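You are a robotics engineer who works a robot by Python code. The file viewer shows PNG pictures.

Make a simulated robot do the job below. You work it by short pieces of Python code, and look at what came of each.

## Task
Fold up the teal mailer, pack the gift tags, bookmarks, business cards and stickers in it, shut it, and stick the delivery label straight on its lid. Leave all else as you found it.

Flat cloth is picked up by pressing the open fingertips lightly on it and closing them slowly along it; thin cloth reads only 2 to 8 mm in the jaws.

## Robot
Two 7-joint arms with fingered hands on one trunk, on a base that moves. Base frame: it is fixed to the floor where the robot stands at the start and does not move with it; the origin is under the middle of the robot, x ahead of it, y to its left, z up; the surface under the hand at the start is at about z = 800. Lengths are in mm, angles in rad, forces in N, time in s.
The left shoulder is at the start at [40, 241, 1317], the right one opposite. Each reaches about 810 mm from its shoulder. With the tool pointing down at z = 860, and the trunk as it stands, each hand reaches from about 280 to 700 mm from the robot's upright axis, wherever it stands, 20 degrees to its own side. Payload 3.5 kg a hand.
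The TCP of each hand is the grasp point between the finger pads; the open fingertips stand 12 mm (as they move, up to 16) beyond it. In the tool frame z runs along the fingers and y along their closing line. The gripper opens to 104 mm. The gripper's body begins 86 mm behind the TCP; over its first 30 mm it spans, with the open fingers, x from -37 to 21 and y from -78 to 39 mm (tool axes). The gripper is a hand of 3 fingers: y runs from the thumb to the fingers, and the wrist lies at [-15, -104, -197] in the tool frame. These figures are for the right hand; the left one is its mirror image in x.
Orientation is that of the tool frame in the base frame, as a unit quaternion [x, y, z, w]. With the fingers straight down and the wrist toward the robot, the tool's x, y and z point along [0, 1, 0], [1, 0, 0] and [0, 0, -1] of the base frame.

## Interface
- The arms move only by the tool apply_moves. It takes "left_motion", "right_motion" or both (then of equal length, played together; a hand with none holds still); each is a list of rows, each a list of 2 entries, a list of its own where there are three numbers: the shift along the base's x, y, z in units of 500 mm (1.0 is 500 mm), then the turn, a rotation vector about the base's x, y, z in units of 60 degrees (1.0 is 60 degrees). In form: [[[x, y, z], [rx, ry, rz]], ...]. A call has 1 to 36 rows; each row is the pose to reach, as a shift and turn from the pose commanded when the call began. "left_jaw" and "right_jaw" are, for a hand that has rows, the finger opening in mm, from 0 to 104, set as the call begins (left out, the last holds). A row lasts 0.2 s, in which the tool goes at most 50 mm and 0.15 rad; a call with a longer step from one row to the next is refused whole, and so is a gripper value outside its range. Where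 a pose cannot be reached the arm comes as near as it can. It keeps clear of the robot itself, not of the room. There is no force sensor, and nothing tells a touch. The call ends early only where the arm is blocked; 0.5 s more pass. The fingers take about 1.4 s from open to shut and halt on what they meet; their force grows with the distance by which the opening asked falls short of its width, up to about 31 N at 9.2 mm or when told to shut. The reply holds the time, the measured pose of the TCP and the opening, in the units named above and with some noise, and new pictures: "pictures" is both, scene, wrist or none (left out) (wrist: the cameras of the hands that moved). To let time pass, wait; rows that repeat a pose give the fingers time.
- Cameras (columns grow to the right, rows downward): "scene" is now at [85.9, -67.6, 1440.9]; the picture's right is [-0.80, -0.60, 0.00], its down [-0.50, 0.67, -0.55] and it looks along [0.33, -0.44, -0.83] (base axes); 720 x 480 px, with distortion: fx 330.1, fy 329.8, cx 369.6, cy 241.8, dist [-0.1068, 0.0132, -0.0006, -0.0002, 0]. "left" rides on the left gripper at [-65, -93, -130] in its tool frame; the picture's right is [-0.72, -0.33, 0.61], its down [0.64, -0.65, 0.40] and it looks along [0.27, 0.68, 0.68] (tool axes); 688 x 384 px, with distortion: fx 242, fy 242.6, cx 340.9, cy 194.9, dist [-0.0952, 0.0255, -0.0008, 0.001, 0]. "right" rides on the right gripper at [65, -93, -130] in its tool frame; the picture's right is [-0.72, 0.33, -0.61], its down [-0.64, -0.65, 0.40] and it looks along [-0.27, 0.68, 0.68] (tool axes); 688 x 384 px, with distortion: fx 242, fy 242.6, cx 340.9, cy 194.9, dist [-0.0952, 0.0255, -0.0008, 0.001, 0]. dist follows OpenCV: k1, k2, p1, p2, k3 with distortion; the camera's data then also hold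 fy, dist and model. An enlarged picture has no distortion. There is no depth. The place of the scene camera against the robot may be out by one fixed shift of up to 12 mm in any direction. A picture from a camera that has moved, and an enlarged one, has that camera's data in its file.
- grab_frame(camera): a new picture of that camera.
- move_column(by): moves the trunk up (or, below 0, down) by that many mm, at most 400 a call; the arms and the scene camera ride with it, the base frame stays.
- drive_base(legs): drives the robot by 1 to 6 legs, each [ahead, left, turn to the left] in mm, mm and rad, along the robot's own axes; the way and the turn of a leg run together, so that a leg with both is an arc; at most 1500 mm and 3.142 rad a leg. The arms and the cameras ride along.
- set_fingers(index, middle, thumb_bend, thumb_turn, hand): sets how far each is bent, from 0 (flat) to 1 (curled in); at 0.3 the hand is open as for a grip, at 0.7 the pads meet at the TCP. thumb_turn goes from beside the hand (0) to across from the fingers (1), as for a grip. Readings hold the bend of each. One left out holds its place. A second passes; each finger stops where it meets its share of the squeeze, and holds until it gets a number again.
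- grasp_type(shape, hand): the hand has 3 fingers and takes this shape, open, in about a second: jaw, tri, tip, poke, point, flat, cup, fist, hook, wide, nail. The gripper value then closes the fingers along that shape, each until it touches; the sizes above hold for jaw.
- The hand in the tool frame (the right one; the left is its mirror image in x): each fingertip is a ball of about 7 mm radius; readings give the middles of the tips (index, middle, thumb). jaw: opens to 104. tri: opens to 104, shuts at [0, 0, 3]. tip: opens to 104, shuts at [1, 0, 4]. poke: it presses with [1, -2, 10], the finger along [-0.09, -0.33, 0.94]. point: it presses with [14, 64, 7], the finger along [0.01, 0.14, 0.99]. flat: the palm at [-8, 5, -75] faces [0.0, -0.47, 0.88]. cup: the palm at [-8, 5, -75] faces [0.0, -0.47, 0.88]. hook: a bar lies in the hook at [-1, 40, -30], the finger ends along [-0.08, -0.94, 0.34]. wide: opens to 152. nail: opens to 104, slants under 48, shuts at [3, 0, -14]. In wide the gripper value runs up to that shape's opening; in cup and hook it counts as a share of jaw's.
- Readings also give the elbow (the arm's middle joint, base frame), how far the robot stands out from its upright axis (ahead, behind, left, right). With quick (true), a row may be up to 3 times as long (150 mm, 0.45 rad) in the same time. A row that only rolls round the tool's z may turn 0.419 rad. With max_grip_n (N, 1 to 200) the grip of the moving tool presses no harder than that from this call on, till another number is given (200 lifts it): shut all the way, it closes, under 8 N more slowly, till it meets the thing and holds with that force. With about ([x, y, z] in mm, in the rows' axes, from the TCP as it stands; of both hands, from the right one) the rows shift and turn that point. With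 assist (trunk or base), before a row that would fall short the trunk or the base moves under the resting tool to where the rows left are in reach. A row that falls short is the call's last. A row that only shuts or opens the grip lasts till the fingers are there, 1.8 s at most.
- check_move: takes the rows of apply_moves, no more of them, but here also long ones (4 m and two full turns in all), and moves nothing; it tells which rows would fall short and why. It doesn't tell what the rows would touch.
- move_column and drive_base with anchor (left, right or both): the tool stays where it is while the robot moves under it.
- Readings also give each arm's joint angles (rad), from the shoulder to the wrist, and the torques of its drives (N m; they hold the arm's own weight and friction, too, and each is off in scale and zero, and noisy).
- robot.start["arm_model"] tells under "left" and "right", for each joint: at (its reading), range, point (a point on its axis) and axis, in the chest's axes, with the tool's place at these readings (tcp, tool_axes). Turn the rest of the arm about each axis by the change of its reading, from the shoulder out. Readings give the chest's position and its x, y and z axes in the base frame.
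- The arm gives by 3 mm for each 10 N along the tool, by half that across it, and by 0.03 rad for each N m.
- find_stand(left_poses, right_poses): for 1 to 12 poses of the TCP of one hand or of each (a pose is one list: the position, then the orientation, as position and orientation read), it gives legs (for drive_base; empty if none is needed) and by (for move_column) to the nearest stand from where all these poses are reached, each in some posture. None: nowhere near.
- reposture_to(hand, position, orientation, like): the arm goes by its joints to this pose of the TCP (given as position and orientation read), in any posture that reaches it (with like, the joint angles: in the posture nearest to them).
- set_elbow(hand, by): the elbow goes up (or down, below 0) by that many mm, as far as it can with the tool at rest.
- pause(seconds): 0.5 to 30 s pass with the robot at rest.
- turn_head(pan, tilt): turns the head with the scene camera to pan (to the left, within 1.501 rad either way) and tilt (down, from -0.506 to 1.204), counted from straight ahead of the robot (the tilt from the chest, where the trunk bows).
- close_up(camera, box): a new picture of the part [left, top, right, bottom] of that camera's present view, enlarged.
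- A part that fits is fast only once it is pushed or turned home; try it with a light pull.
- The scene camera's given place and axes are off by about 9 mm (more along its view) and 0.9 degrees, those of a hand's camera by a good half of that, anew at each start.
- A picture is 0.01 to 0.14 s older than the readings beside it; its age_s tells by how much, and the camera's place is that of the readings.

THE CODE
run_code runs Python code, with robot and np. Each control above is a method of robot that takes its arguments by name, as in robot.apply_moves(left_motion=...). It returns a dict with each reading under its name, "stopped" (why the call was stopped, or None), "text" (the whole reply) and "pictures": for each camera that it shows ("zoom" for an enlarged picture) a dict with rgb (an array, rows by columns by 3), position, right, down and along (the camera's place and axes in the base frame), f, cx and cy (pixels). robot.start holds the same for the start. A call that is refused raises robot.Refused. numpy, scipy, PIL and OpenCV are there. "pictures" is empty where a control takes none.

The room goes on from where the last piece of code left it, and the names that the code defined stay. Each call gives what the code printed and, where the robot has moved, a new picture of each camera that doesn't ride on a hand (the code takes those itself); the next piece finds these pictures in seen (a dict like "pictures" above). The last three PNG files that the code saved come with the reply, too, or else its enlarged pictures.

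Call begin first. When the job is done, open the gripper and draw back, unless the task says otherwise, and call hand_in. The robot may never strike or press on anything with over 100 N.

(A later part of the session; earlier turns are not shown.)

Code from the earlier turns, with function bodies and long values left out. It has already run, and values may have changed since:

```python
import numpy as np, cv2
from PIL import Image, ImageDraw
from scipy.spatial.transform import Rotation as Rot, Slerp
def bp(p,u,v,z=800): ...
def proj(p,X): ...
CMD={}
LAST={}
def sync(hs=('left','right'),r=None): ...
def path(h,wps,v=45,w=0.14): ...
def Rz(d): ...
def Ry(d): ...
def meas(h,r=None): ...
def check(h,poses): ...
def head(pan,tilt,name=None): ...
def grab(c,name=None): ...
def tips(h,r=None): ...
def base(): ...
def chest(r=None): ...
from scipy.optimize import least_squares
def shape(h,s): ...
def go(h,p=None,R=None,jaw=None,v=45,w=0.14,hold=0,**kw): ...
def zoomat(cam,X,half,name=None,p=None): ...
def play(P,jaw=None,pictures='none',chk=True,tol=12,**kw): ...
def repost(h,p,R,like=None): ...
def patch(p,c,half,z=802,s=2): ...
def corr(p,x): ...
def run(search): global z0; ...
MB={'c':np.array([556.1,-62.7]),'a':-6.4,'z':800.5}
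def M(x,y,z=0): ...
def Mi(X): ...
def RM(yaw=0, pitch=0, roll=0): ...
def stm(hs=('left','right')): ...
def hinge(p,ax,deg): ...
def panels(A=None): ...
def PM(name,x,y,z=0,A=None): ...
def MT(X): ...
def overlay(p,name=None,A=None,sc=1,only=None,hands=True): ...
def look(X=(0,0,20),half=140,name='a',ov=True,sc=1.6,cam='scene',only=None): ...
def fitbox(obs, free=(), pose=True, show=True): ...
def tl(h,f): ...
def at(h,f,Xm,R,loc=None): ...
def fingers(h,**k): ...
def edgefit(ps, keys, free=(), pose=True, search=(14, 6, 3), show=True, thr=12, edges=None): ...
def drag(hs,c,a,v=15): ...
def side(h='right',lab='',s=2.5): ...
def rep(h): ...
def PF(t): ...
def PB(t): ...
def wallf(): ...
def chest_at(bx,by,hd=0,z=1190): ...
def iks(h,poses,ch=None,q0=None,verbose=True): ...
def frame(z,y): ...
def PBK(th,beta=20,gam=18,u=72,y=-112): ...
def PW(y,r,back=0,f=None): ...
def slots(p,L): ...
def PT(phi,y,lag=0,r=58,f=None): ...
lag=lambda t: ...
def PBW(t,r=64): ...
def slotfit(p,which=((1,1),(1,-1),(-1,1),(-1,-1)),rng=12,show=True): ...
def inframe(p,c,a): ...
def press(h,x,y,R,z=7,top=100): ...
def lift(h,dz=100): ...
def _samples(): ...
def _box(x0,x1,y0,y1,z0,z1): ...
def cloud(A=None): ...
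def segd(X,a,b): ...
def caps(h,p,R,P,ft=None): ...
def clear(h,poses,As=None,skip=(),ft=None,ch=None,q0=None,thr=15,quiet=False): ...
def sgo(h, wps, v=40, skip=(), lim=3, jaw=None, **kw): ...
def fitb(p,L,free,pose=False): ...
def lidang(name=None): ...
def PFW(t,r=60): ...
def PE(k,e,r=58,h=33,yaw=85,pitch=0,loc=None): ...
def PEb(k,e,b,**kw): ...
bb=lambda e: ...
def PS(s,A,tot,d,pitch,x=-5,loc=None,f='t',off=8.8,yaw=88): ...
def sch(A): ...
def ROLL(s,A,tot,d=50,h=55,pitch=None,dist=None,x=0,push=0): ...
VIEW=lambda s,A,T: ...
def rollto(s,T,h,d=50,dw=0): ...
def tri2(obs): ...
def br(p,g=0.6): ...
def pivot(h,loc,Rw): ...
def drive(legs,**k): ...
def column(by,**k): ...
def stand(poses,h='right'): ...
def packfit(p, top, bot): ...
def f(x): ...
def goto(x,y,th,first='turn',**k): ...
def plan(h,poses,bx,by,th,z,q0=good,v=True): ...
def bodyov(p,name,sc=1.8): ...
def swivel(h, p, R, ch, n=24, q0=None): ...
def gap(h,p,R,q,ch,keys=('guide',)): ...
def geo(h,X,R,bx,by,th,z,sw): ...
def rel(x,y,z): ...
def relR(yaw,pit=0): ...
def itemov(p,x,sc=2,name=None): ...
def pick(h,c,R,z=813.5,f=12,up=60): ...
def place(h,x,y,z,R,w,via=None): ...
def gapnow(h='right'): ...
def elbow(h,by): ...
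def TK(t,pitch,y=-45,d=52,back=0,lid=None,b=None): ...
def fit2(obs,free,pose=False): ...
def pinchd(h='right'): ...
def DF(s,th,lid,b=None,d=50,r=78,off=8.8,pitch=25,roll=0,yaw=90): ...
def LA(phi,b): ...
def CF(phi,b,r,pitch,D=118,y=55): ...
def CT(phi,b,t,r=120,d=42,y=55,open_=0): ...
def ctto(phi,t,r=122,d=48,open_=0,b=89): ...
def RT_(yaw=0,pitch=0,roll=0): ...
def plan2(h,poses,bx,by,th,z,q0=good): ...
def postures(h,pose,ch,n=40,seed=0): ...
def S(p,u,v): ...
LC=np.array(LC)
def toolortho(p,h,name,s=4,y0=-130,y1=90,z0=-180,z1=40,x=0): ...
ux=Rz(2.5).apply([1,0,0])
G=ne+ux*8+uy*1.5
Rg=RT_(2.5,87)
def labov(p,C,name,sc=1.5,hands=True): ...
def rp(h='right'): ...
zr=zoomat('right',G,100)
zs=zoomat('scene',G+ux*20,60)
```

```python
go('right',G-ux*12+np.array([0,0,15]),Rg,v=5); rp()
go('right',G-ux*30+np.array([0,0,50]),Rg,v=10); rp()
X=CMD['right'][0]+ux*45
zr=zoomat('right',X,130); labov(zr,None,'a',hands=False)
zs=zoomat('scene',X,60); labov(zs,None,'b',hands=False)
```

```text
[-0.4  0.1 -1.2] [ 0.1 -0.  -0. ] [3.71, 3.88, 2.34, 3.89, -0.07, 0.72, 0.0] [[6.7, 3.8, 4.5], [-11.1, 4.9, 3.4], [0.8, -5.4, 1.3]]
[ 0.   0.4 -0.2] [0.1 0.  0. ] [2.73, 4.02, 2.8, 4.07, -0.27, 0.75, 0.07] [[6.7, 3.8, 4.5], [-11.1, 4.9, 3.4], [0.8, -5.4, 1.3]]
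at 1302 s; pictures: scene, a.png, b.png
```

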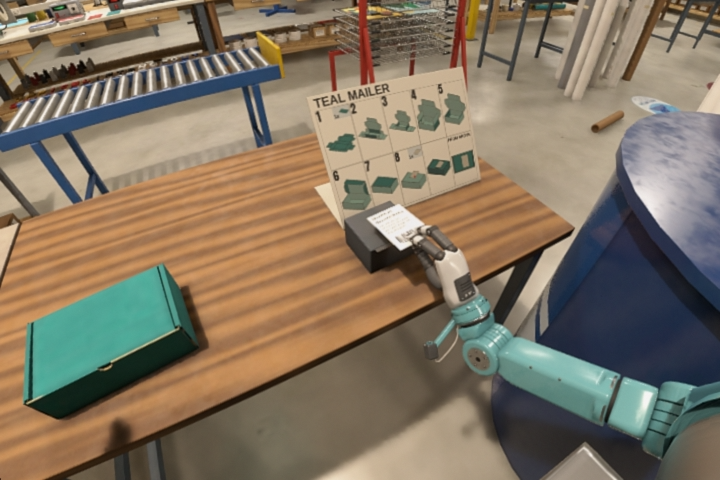

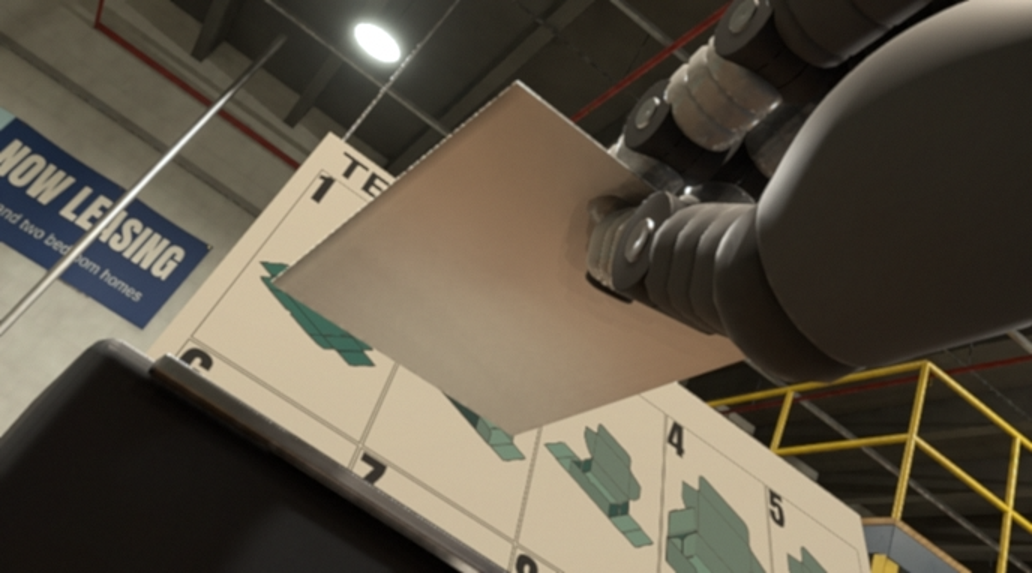

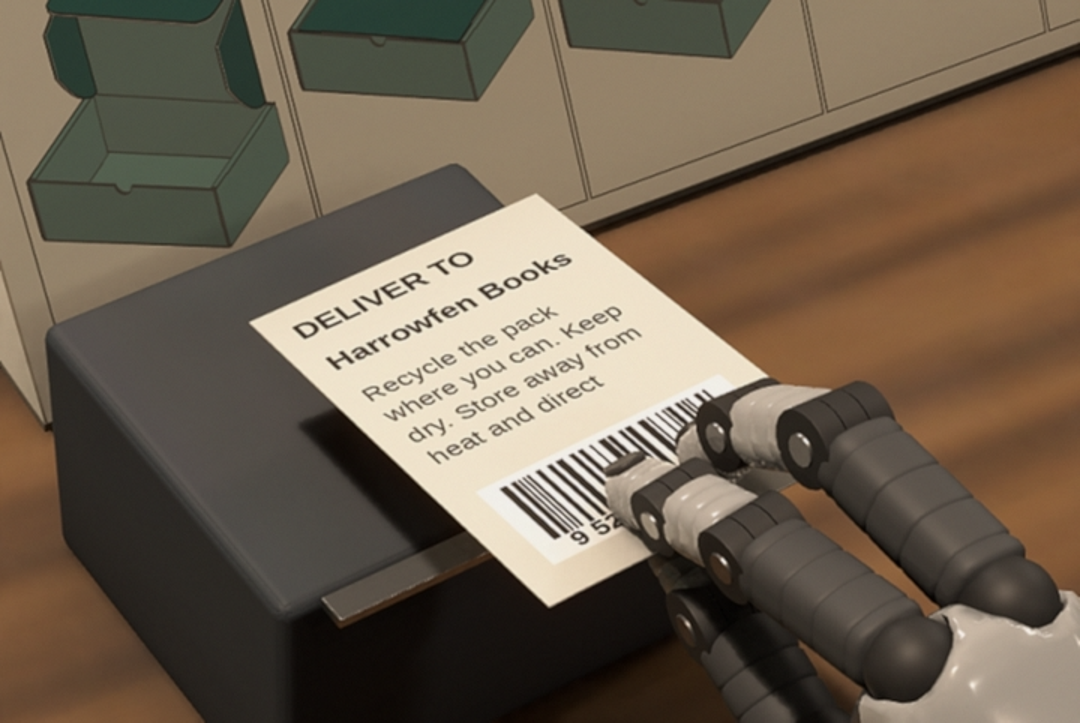

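```python
LL,LW=114.5,76.2
LCOR={'fl':(LL/2,LW/2,0),'fr':(LL/2,-LW/2,0),'nr':(-LL/2,-LW/2,0),'nl':(-LL/2,LW/2,0)}
def labfit(obs,c0,R0):
    def f(x):
        R=Rot.from_rotvec(x[3:]/100)*R0; r=[]
        for p,u,v,k in obs:
            W=c0+x[:3]+R.apply(LCOR[k]); d=(W-p['position'])@p['along']
            r+=list((proj(p,W)[0]-((np.array([u,v])+.5)/p['sc']-.5))*d/p['f'])
        return np.r_[r,x*0.002]
    s=least_squares(f,np.zeros(6)); c=c0+s.x[:3]; R=Rot.from_rotvec(s.x[3:]/100)*R0
    print('label c',c.round(1),'yaw,pitch(down+),roll',R.as_euler('ZYX',degrees=True).round(2),'res',np.hypot(*s.fun[:-6].reshape(-1,2).T).round(2))
    return c,R
def intool(c,R,h='right'):
    p,Rt=CMD[h]; return Rt.inv().apply(c-p),Rt.inv()*R
oH=[(zr,518,82,'nl'),(zr,272,285,'fl'),(zr,508,436,'fr')]; oS=[(zs,249,322,'fl'),(zs,536,194,'fr'),(zs,548,607,'nl')]
c0=CMD['right'][0]+ux*50
for o in (oH,oS,oH+oS):
    c,R=labfit(o,c0,Rz(2.5))
LT=intool(c,R); print(LT[0].round(1))
```

```text
label c [ 425.1 -628.7  922.2] yaw,pitch(down+),roll [ 2.39  8.45 -1.96] res [0. 0. 0.]
label c [ 417.6 -628.9  916.7] yaw,pitch(down+),roll [ 2.23  6.94 -2.09] res [0. 0. 0.]
label c [ 416.6 -627.6  918.1] yaw,pitch(down+),roll [ 2.46  6.84 -2.08] res [0.44 0.67 1.81 0.74 0.71 0.27]
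[-1.3 -3.9 47.8]
at 1302 s; pictures: none, as the robot has not moved
```

```python
go('right',np.array([375,-600,1000.]),RT_(2.5,80),v=20); gapnow('right')
def labpose(alpha,h,x=0,y=-20,yaw=0,LT_=None):
    # label tilted nose-down by alpha, far edge h above the lid, far edge at M x+LL/2
    lt=LT_ or LT
    R=Rz(MB['a']+yaw)*Ry(alpha); far=M(x+LL/2,y,ZL+h); c=far-R.apply([LL/2,0,0])
    Rt=R*lt[1].inv(); return c-Rt.apply(lt[0]),Rt
ZL=77.5
Pp=labpose(15,0); print(Mi(Pp[0]).round(1))
for st_ in [(-50,-20,5),(-60,0,0),(-70,-60,5)]:
    print(st_); ch=chest_at(*st_,1220)
    iks('right',[labpose(15,60),Pp,(Pp[0]-Rz(5).apply([50,0,0]),Pp[1])],ch=ch)
    for yw,pt in [(-60,30),(-75,35)]:
        R=RM(yw,pt); iks('left',[(M(48,-20,85)-R.apply([-3,0,3]),R)],ch=ch)
```

```text
gap (256, 'thb2') S [ -47. -551. 1216.] E [-100. -712.  965.] W [ 163. -625.  929.] q [-0.21  0.58 -0.17  2.    1.    0.6  -0.6 ]
[-44.2 -18.7 105.4]
(-50, -20, 5)
r e 0.0 margin 0.53 j2 [-0.11  0.12 -0.46  1.88  0.83  0.63 -0.91] elb [  -3. -282.  919.] wr [ 234. -134.  903.]
r e 0.0 margin 0.56 j2 [-0.05  0.16 -0.52  1.63  0.76  0.82 -0.75] elb [  14. -290.  918.] wr [ 234. -134.  843.]
r e 0.0 margin 0.60 j2 [-0.19  0.2  -0.55  1.74  0.73  0.88 -0.77] elb [ -26. -304.  926.] wr [ 184. -139.  843.]
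l e 0.0 margin 0.27 j2 [ 0.73 -0.13 -0.53  1.15  0.91 -0.75 -0.76] elb [191. 188. 989.] wr [ 443.   69. 1008.]
l e 0.0 margin 0.19 j2 [ 0.86 -0.21 -0.32  0.81  1.25 -0.97 -1.34] elb [ 218.  174. 1019.] wr [486.  97. 991.]
(-60, 0, 0)
r e 0.0 margin 0.54 j2 [-0.02  0.14 -0.49  1.82  0.83  0.58 -0.85] elb [ -12. -268.  916.] wr [ 234. -134.  903.]
r e 0.0 margin 0.57 j2 [ 0.03  0.17 -0.57  1.57  0.76  0.79 -0.7 ] elb [   4. -277.  917.] wr [ 234. -134.  843.]
r e 0.0 margin 0.62 j2 [-0.11  0.22 -0.58  1.7   0.74  0.83 -0.72] elb [ -38. -290.  922.] wr [ 184. -139.  843.]
l e 0.0 margin 0.31 j2 [ 0.72 -0.09 -0.51  1.18  0.86 -0.73 -0.69] elb [197. 200. 986.] wr [ 443.   69. 1008.]
l e 0.0 margin 0.26 j2 [ 0.84 -0.15 -0.32  0.88  1.26 -0.93 -1.29] elb [ 222.  188. 1012.] wr [486.  97. 991.]
(-70, -60, 5)
r e 0.0 margin 0.42 j2 [-0.02  0.02 -0.49  1.76  0.8   0.63 -0.95] elb [   0. -288.  915.] wr [ 234. -134.  903.]
r e 0.0 margin 0.46 j2 [ 0.04  0.06 -0.56  1.51  0.74  0.83 -0.79] elb [  17. -296.  915.] wr [ 234. -134.  843.]
r e 0.0 margin 0.50 j2 [-0.1   0.09 -0.59  1.64  0.72  0.87 -0.82] elb [ -24. -310.  918.] wr [ 184. -139.  843.]
l e 0.0 margin 0.32 j2 [ 0.78 -0.08 -0.48  1.09  1.02 -0.79 -0.87] elb [181. 166. 996.] wr [ 443.   69. 1008.]
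l e 0.1 margin 0.23 j2 [ 0.94 -0.18 -0.22  0.68  1.28 -1.04 -1.45] elb [ 214.  147. 1036.] wr [486.  97. 991.]
at 1303 s; pictures: scene
```

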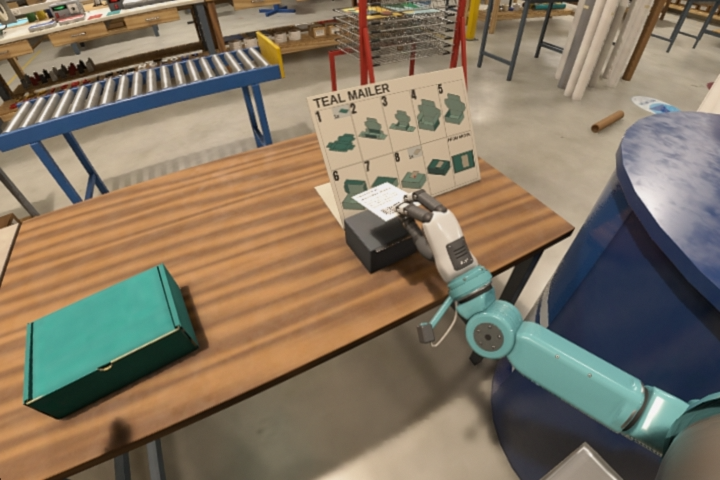

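```python
goto(-60,-10,2,first='move'); sync(); print(base(),chest()[0])
p=head(-0.15,0.85)
zb=look((0,0,60),100,'a',ov=True,sc=1.8,only=['lid','f','sl','sr'])
X=CMD['right'][0]+ux*45
zr=zoomat('right',X,130); labov(zr,None,'b',hands=False)
zs=zoomat('scene',X,65); labov(zs,None,'c',hands=False)
```

```text
base (array([-59.9, -11.8]), np.float64(1.5)) None [498.0, 240.0, 584.0, 473.0]
took 2.7
(array([-59.9, -11.8]), np.float64(1.5)) [ -16.949   -8.48  1219.4  ]
at 1307 s; pictures: scene, a.png, b.png, c.png
```

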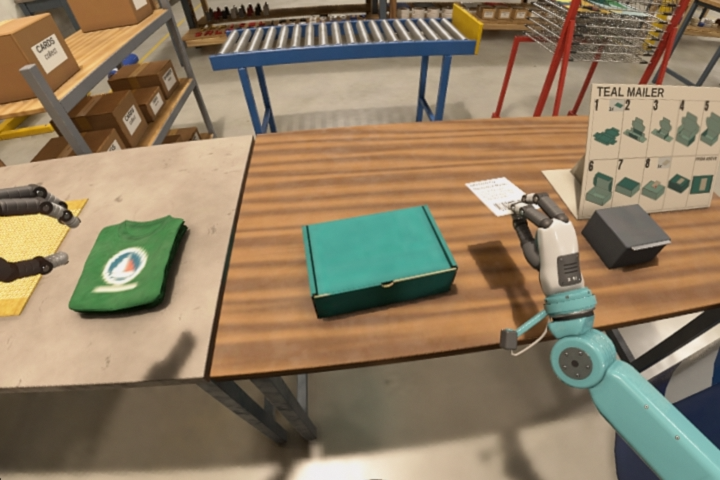

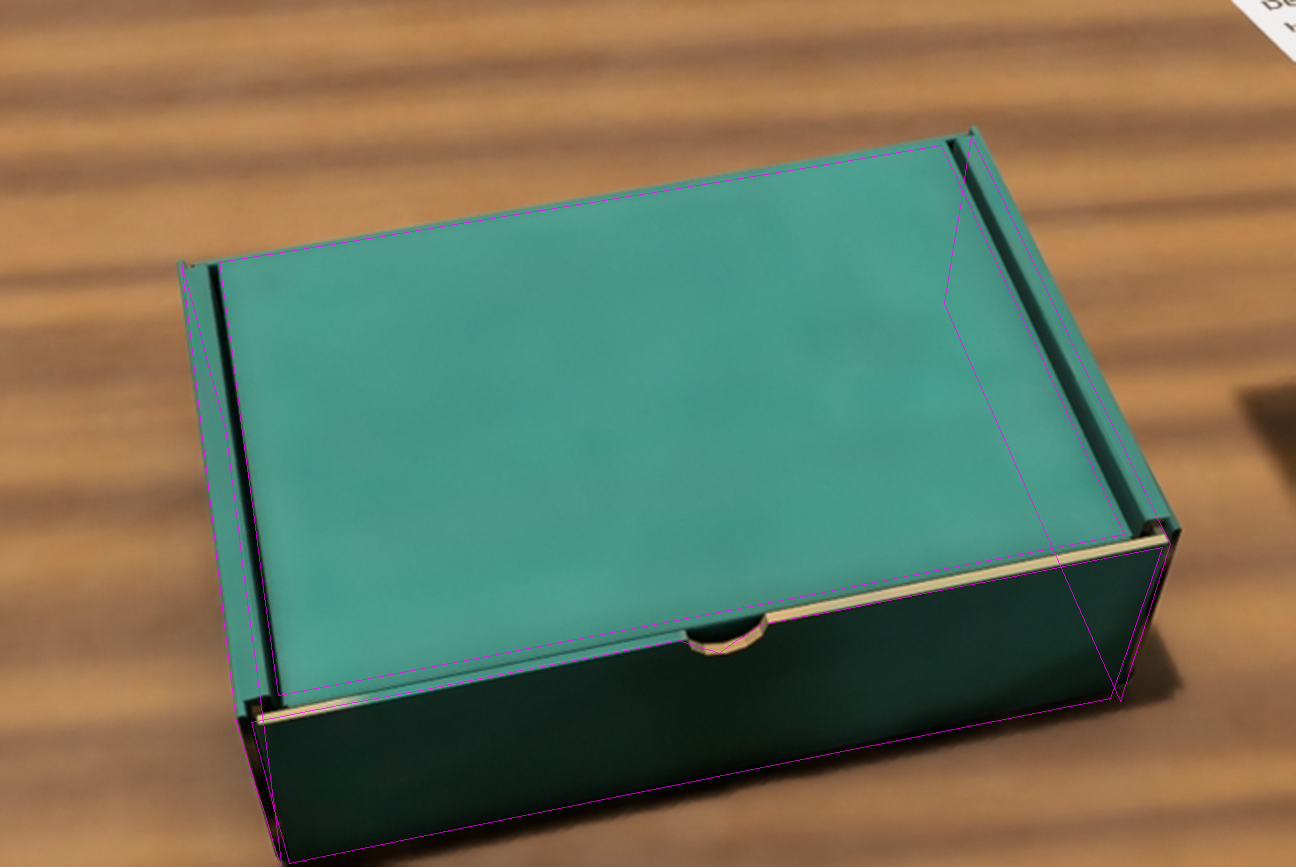

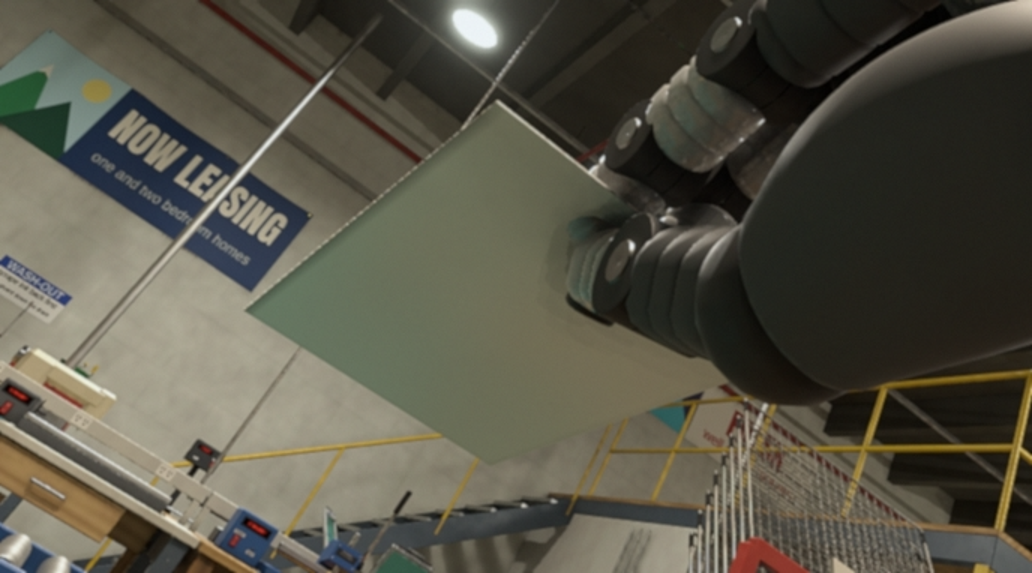

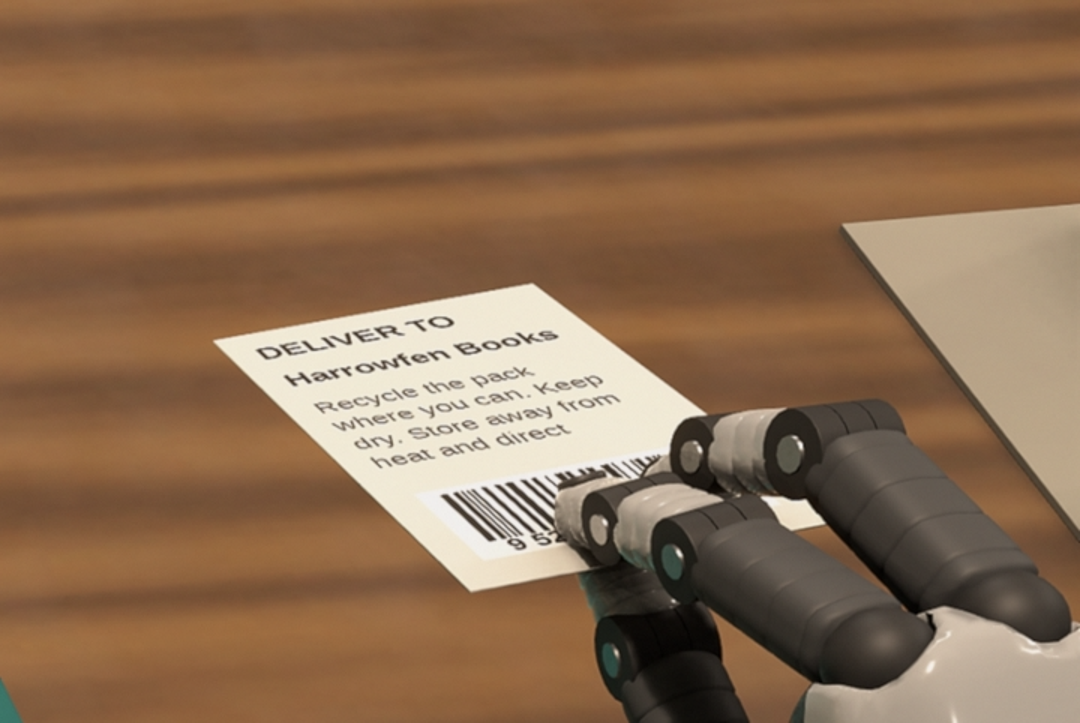

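```python
def B(p,u,v,z): return bp(p,(u+.5)/p['sc']-.5,(v+.5)/p['sc']-.5,z)
def yawof(a,b): return np.degrees(np.arctan2(b[1]-a[1],b[0]-a[0]))
Q=[B(zb,*q,z) for q,z in [((219,263),880.5),((945,141),880.5),((1131,536),878),((283,705),878)]]; Q=np.array(Q); print(Q.round(1),Q.mean(0))
print('yaws',yawof(Q[1],Q[0])-90,yawof(Q[2],Q[3])-90,yawof(Q[3],Q[0]),yawof(Q[2],Q[1]),[round(np.linalg.norm(Q[i]-Q[(i+1)%4]),1) for i in range(4)])
Q2=np.array([B(zb,*q,882) for q in [(179,262),(976,126),(1182,530),(236,718)]]); print(Q2.round(1),Q2.mean(0),yawof(Q2[1],Q2[0])-90,yawof(Q2[2],Q2[3])-90,yawof(Q2[3],Q2[0]),yawof(Q2[2],Q2[1]))
oH=[(zr,498,101,'nl'),(zr,246,310,'fl'),(zr,488,465,'fr')]; oS=[(zs,213,340,'fl'),(zs,533,283,'fr'),(zs,470,592,'nl')]
c0=CMD['right'][0]+ux*50
for o in (oH,oS,oH+oS):
    c,R=labfit(o,c0,Rz(2.5)*Ry(14))
LT2=intool(c,R); print(LT2[0].round(1),np.degrees((LT[1].inv()*LT2[1]).as_rotvec()).round(2))
```

```text
[[ 557.1   39.1  880.5]
 [ 579.1 -189.4  880.5]
 [ 422.8 -204.   878. ]
 [ 400.5   24.4  878. ]] [489.869 -82.466 879.25 ]
yaws 5.506567566319191 5.593819082552685 5.394480037117848 5.328554014400489 [np.float64(229.6), np.float64(156.9), np.float64(229.4), np.float64(157.3)]
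[[ 557.7   50.9  882. ]
 [ 583.  -200.2  882. ]
 [ 420.2 -216.5  882. ]
 [ 395.7   35.7  882. ]] [489.123 -82.522 882.   ] 5.754780622628687 5.540628603524183 5.340735543038375 5.715403006693846
label c [ 485.1 -287.1  989.2] yaw,pitch(down+),roll [ 3.66 15.09 -1.94] res [0. 0. 0.]
label c [ 478.6 -287.2  987.1] yaw,pitch(down+),roll [ 3.68 14.29 -2.42] res [0. 0. 0.]
label c [ 478.6 -286.7  987.1] yaw,pitch(down+),roll [ 3.81 14.05 -2.25] res [0.66 0.4  1.41 0.6  0.63 0.43]
[-1.2 -5.3 48. ] [-0.07  0.47 -0.11]
at 1307 s; pictures: none, as the robot has not moved
```

```python
MB['c']=np.array([489.2,-82.6]); MB['a']=5.45; LT=LT2; ZL=78.5
w=[labpose(14,90),labpose(14,25)]
print(check('right',w)); clear('right',path('right',w+[labpose(14,0)],15),thr=40,skip=('table',))
play({'right':path('right',w[:1],30)}); go('right',*w[1],v=12,hold=1); gapnow('right'); rp()
zs=zoomat('scene',M(0,0,75),100); labov(zs,None,'a',sc=1.8,hands=False)
zr=zoomat('right',M(0,-20,110),130); labov(zr,None,'b',hands=False)
```

```text
every row is in reach
right fingertips at the last pose, as now bent (base frame): [[379.0, -262.0, 936.0], [373.0, -279.0, 937.0], [374.0, -266.0, 928.0]]
right ik err 0.0 margin 0.50 close: [('thb1', 'f', -7, 19), ('thb2', 'f', -3, 19), ('thb1', 'lid', 1, 19), ('thb2', 'lid', 1, 19), ('thb1', 't', 1, 19), ('thb2', 't', 2, 19), ('cam', 'table', 8, 19), ('cam', 'edge', 13, 19), ('idx2', 'lid', 26, 19), ('wrist', 'edge', 26, 19), ('mid2', 'lid', 27, 19), ('flange', 'edge', 27, 19), ('stalk', 'edge', 30, 19), ('flange', 'table', 33, 19), ('fore', 'edge', 36, 19)]
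gap (485, 'mid2') S [  10. -249. 1217.] E [   6. -284.  916.] W [ 237. -135.  862.] q [ 0.02  0.17 -0.55  1.64  0.78  0.76 -0.74]
[0.4 0.3 0.1] [ 0.1 -0.1  0. ] [2.92, -0.78, 0.83, 5.69, -0.35, 0.44, -0.02] [[6.7, 3.8, 4.5], [-11.1, 4.9, 3.4], [0.8, -5.4, 1.3]]
at 1311 s; pictures: scene, a.png, b.png
```

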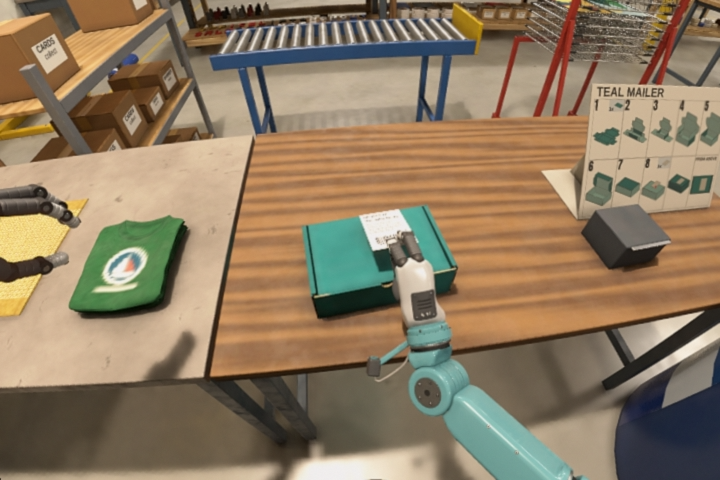

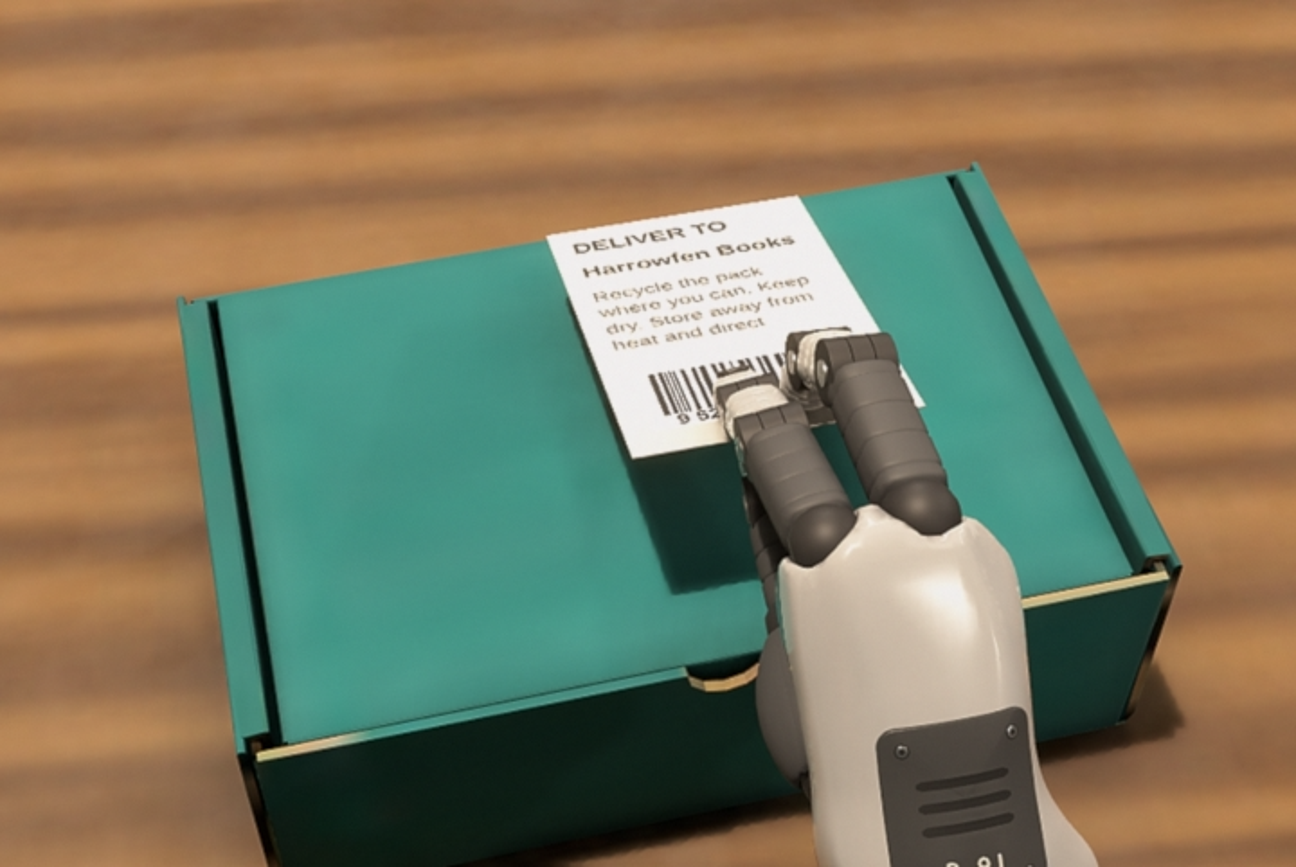

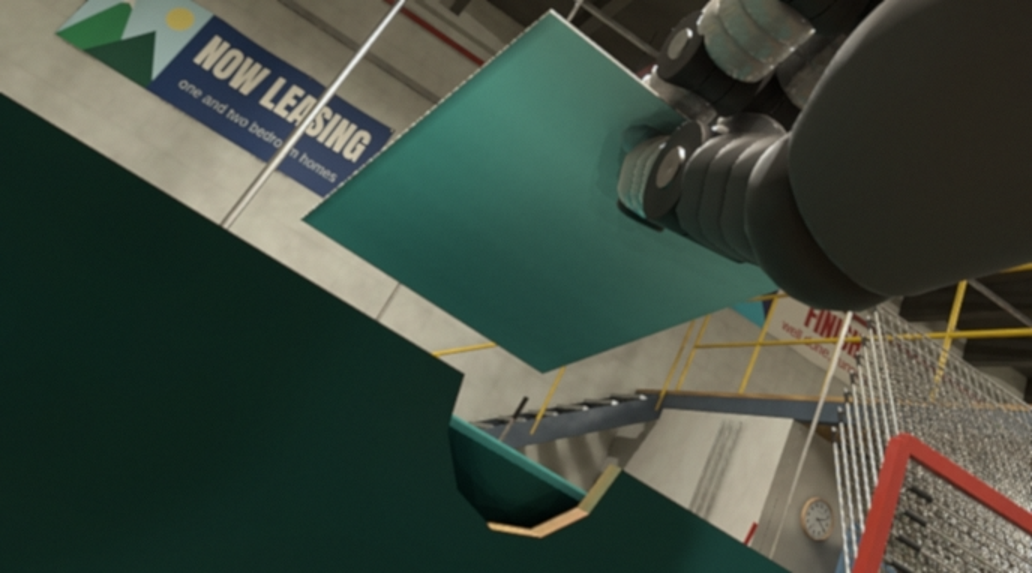

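```python
oH=[(zr,553,10,'nl'),(zr,301,219,'fl'),(zr,543,374,'fr')]; oS=[(zs,546,236,'fl'),(zs,798,196,'fr'),(zs,632,459,'nl'),(zs,925,405,'nr')]
c0=CMD['right'][0]+ux*50
for o in (oH,oS,oH+oS):
    c,R=labfit(o,c0,Rz(5)*Ry(14)); print(' far',Mi(c+R.apply([LL/2,0,0])).round(1),'near',Mi(c-R.apply([LL/2,0,0])).round(1))
LT3=intool(c,R); print(LT3[0].round(1),np.degrees((LT[1].inv()*LT3[1]).as_rotvec()).round(2))
shape('left','poke'); print(LAST['left_fingertips'])
RL=RM(-68,25)
def lp(x,y,z,R=None): 
    R=R or RL; return M(x,y,z)-R.apply([-3,0,3]),R
wl=[lp(40,120,200),lp(50,0,150)]
iks('left',wl+[lp(50,-20,87)]); print(check('left',wl+[lp(50,-20,87)])); clear('left',path('left',wl+[lp(50,-20,87)],20),thr=40)
```

```text
label c [ 495.4 -102.4  920.8] yaw,pitch(down+),roll [ 5.44 14.8   0.5 ] res [0. 0. 0.]
 far [ 59.6 -20.3 104.2] near [-51.1 -20.3 133.5]
label c [ 493.5 -102.8  919.4] yaw,pitch(down+),roll [ 5.36 14.77  0.14] res [0.17 0.19 0.18 0.19]
 far [ 57.7 -20.6 102.8] near [-53.  -20.4 132. ]
label c [ 493.  -102.4  920.1] yaw,pitch(down+),roll [ 5.47 14.61  0.25] res [0.4  0.31 0.67 0.34 0.56 0.22 0.27]
 far [ 57.3 -20.1 103.7] near [-53.5 -20.1 132.6]
[-1.3 -4.5 48. ] [0.25 0.61 0.02]
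[[-1.4, 6.4, 4.9], [8.7, -3.5, -44.4], [-12.1, 0.9, -38.5]]
l e 0.0 margin 0.66 j2 [ 0.88  0.26 -0.44  1.51  1.17 -1.18 -0.6 ] elb [ 216.  303. 1022.] wr [ 451.  208. 1139.]
l e 0.0 margin 0.39 j2 [ 0.93 -0.02 -0.57  1.18  1.02 -0.97 -0.66] elb [ 232.  219. 1028.] wr [ 472.   90. 1089.]
l e 0.0 margin 0.31 j2 [ 0.9  -0.09 -0.58  0.97  1.07 -0.83 -0.85] elb [ 224.  195. 1022.] wr [ 474.   70. 1026.]
every row is in reach
left fingertips at the last pose, as now bent (base frame): [[466.0, -302.0, 891.0], [473.0, -272.0, 932.0], [453.0, -280.0, 927.0]]
left ik err 0.0 margin 0.21 close: [('idx2', 'lid', 5, 26), ('idx2', 'b', 24, 26), ('thb1', 'lid', 25, 26), ('thb2', 'lid', 30, 26)]
at 1312 s; pictures: scene
```

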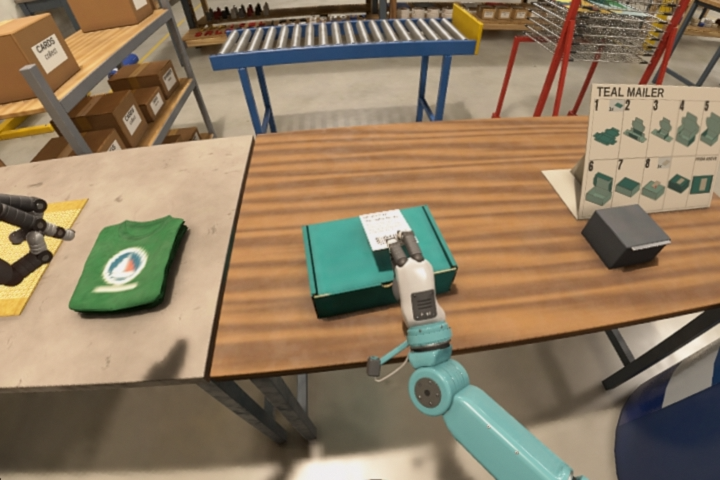

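```python
LT=LT3
sgo('left',[lp(40,120,200),lp(50,30,125)],v=30); go('left',hold=2); rep('left')
go('right',*labpose(15,10),v=5,hold=1); rp()
pl=grab('left','c')
zl=zoomat('left',M(-10,-20,90),130); labov(zl,None,'b',sc=1.8,hands=True)
zs=zoomat('scene',M(0,0,75),100); labov(zs,None,'a',sc=1.8,hands=False)
```

```text
l [[51.8, 29.8, 127.8], [51.9, 57.3, 171.0], [39.6, 49.0, 165.4]] err [-0.   0.4  2.1] [14.82, -0.23, 3.49, 4.42, 0.23, 0.57, 0.27] [0.7, 0.93, 1.0, 1.0]
[-0.9  1.7 -0.2] [-0.   0.1 -0.1] [3.05, -1.08, 0.52, 5.89, -0.45, 0.5, 0.01] [[6.7, 3.8, 4.5], [-11.1, 4.9, 3.4], [0.8, -5.4, 1.3]]
at 1318 s; pictures: scene, c.png, b.png, a.png
```

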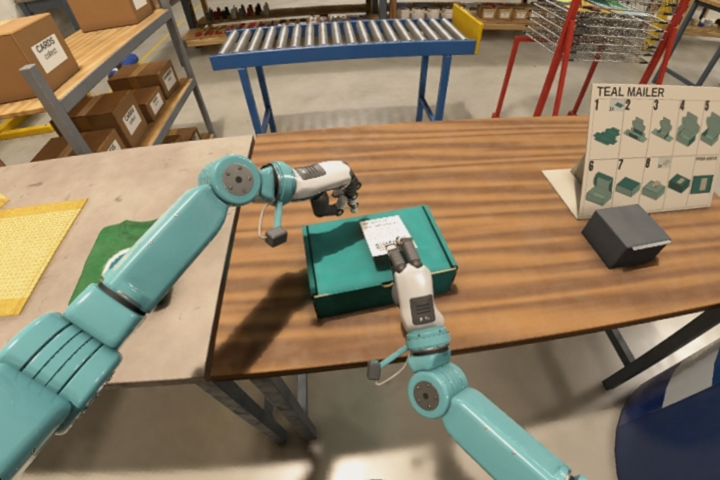

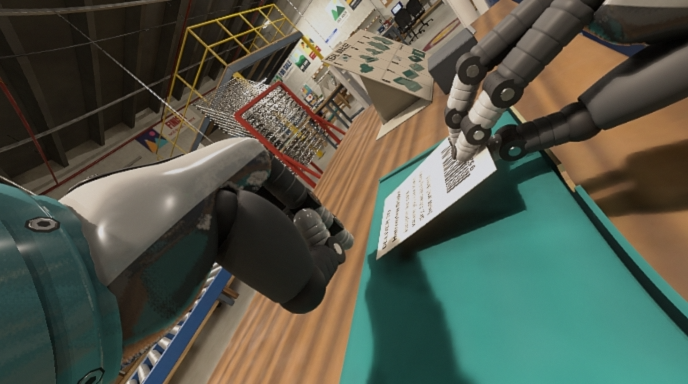

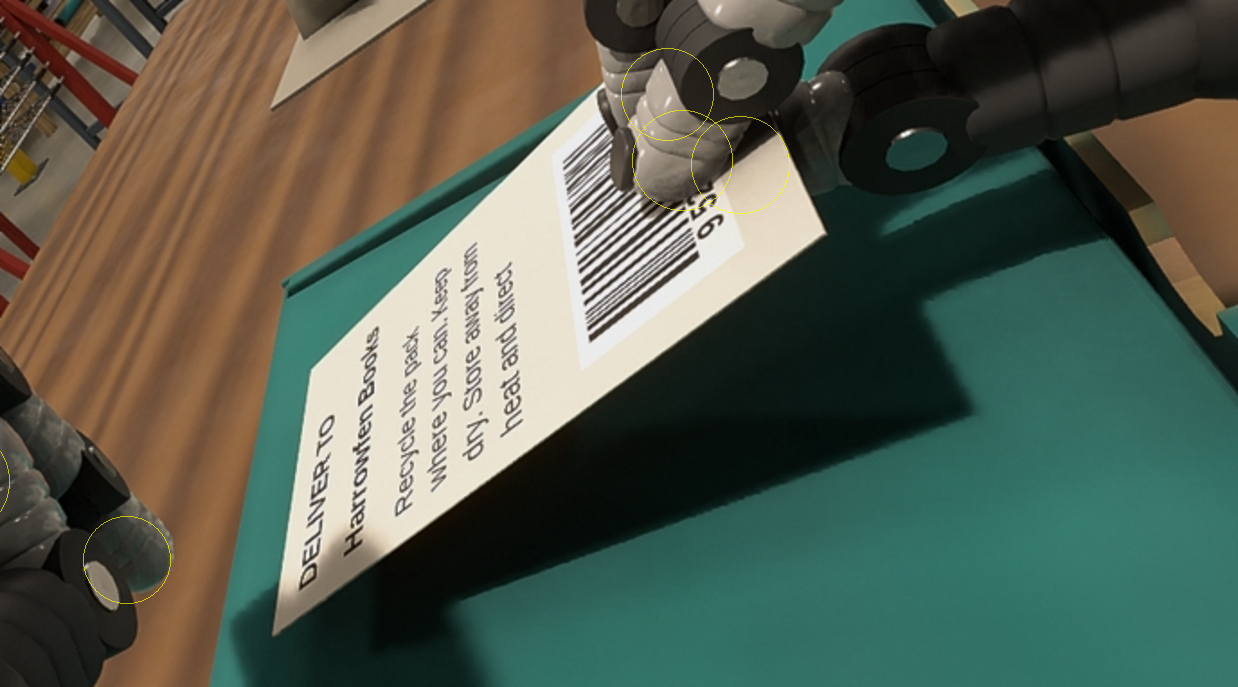

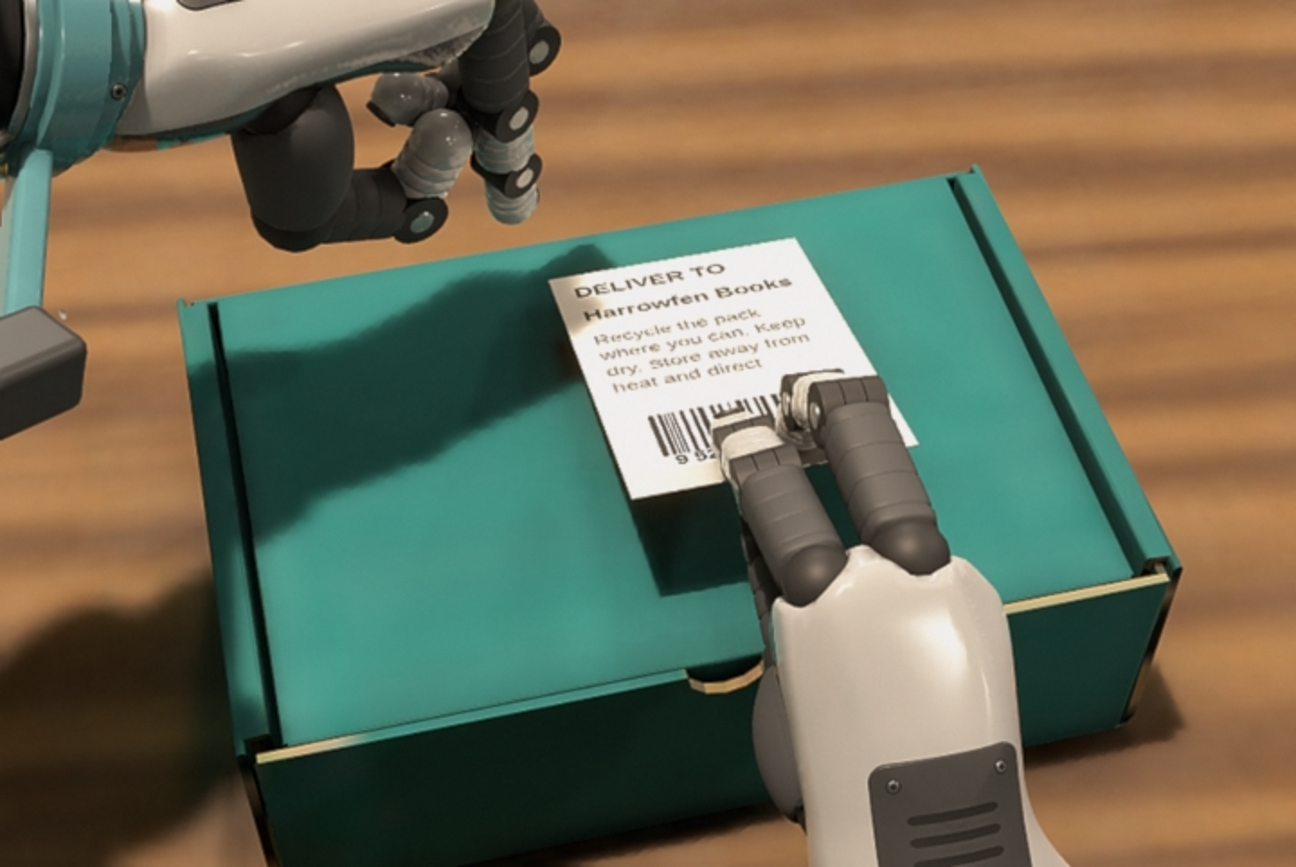

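```python
oL=[(zl,273,634,'fl'),(zl,312,368,'fr'),(zl,826,233,'nl')]; oS=[(zs,549,279,'fl'),(zs,795,238,'fr'),(zs,631,499,'nl'),(zs,918,444,'nr')]
for o in (oL,oS,oL+oS):
    c,R=labfit(o,c0,Rz(5)*Ry(14)); print(' far',Mi(c+R.apply([LL/2,0,0])).round(1),'near',Mi(c-R.apply([LL/2,0,0])).round(1))
def sideortho(p,y,name,x0=-130,x1=90,z0=55,z1=150,s=6):
    W=int((x1-x0)*s); H=int((z1-z0)*s)
    xx,zz=np.meshgrid(x1-(np.arange(W)+.5)/s,z1-(np.arange(H)+.5)/s)
    X=MT(np.stack([xx.ravel(),np.full(xx.size,y),zz.ravel()],1)); uv=proj(p,X).astype(np.float32)
    I=Image.fromarray(cv2.remap(p['rgb'],uv[:,0].reshape(H,W),uv[:,1].reshape(H,W),cv2.INTER_CUBIC)); D=ImageDraw.Draw(I,'RGBA')
    for z in range(z0//10*10,z1,10):
        D.line([(0,(z1-z)*s),(W,(z1-z)*s)],fill=(255,255,0,60)); D.text((2,(z1-z)*s-10),str(z),fill=(255,255,0,255))
    for x in range(x0//10*10,x1,10):
        D.line([((x1-x)*s,0),((x1-x)*s,H)],fill=(255,255,0,60)); D.text(((x1-x)*s+2,2),str(x),fill=(255,255,0,255))
    I.save(name+'.png')
z2=zoomat('left',M(-55,-18,100),150); sideortho(z2,-18,'a'); print(Mi(tips('right')).round(1))
```

```text
label c [ 494.7 -105.2  903.8] yaw,pitch(down+),roll [ 5.1  15.52 -0.3 ] res [0. 0. 0.]
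 far [ 58.5 -23.4  86.5] near [-51.9 -22.7 117.2]
label c [ 494.4 -102.9  902.6] yaw,pitch(down+),roll [ 5.19 15.5  -0.35] res [0.18 0.18 0.19 0.19]
 far [ 58.4 -20.9  85.3] near [-51.9 -20.4 115.9]
label c [ 493.  -102.8  905. ] yaw,pitch(down+),roll [ 4.94 15.69 -0.08] res [1.   0.6  1.33 0.69 0.81 1.02 0.33]
 far [ 57.  -21.   87.5] near [-53.2 -20.  118.5]
[[-40.1 -10.5 119.2]
 [-41.1 -28.4 119.9]
 [-44.9 -16.1 110.5]]
at 1318 s; pictures: a.png
```

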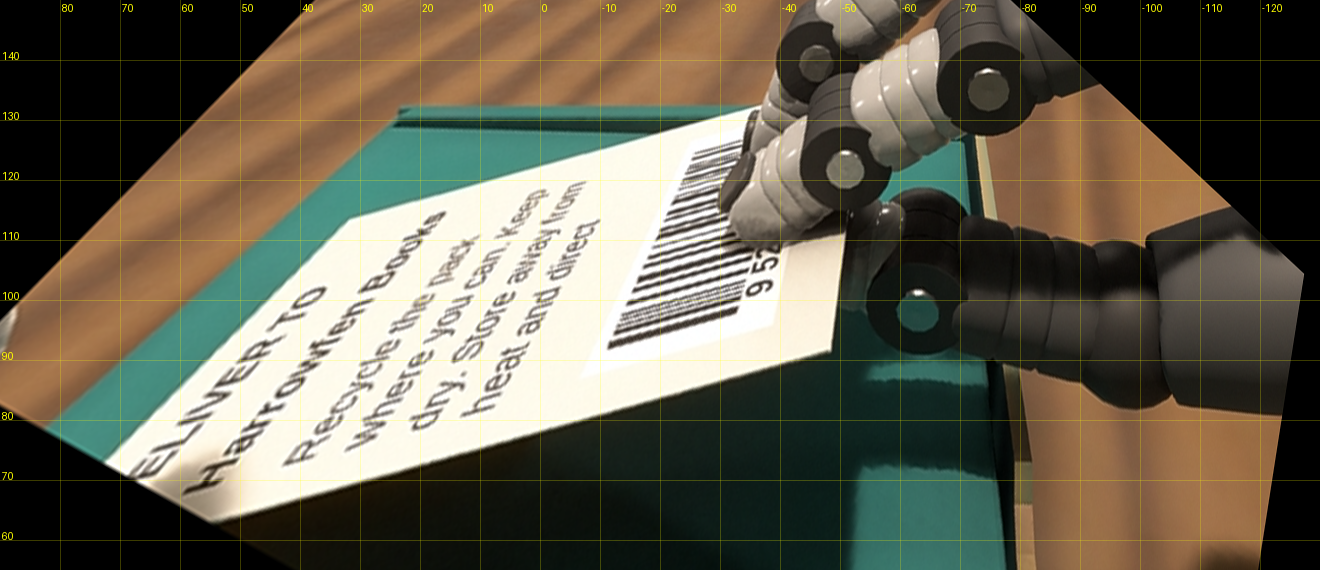

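```python
for h in (5,2.5):
    go('right',*labpose(15,h,yaw=0.3,y=-19.5),v=3,hold=1); rp()
zl=zoomat('left',M(30,-10,85),130); labov(zl,None,'b',sc=1.8,hands=False)
zs=zoomat('scene',M(0,0,75),100); labov(zs,None,'a',sc=1.8,hands=False)
```

```text
[ 0.5  0.6 -0.4] [-0.  0.  0.] [3.62, -0.46, 0.42, 5.55, -0.45, 0.52, 0.09] [[6.7, 3.8, 4.5], [-11.1, 4.9, 3.4], [0.8, -5.4, 1.3]]
[-0.1  0.1  0.1] [-0.  0.  0.] [3.75, -0.63, 0.51, 5.33, -0.51, 0.64, 0.05] [[6.7, 3.8, 4.5], [-11.1, 4.9, 3.4], [0.8, -5.4, 1.3]]
at 1319 s; pictures: scene, b.png, a.png
```

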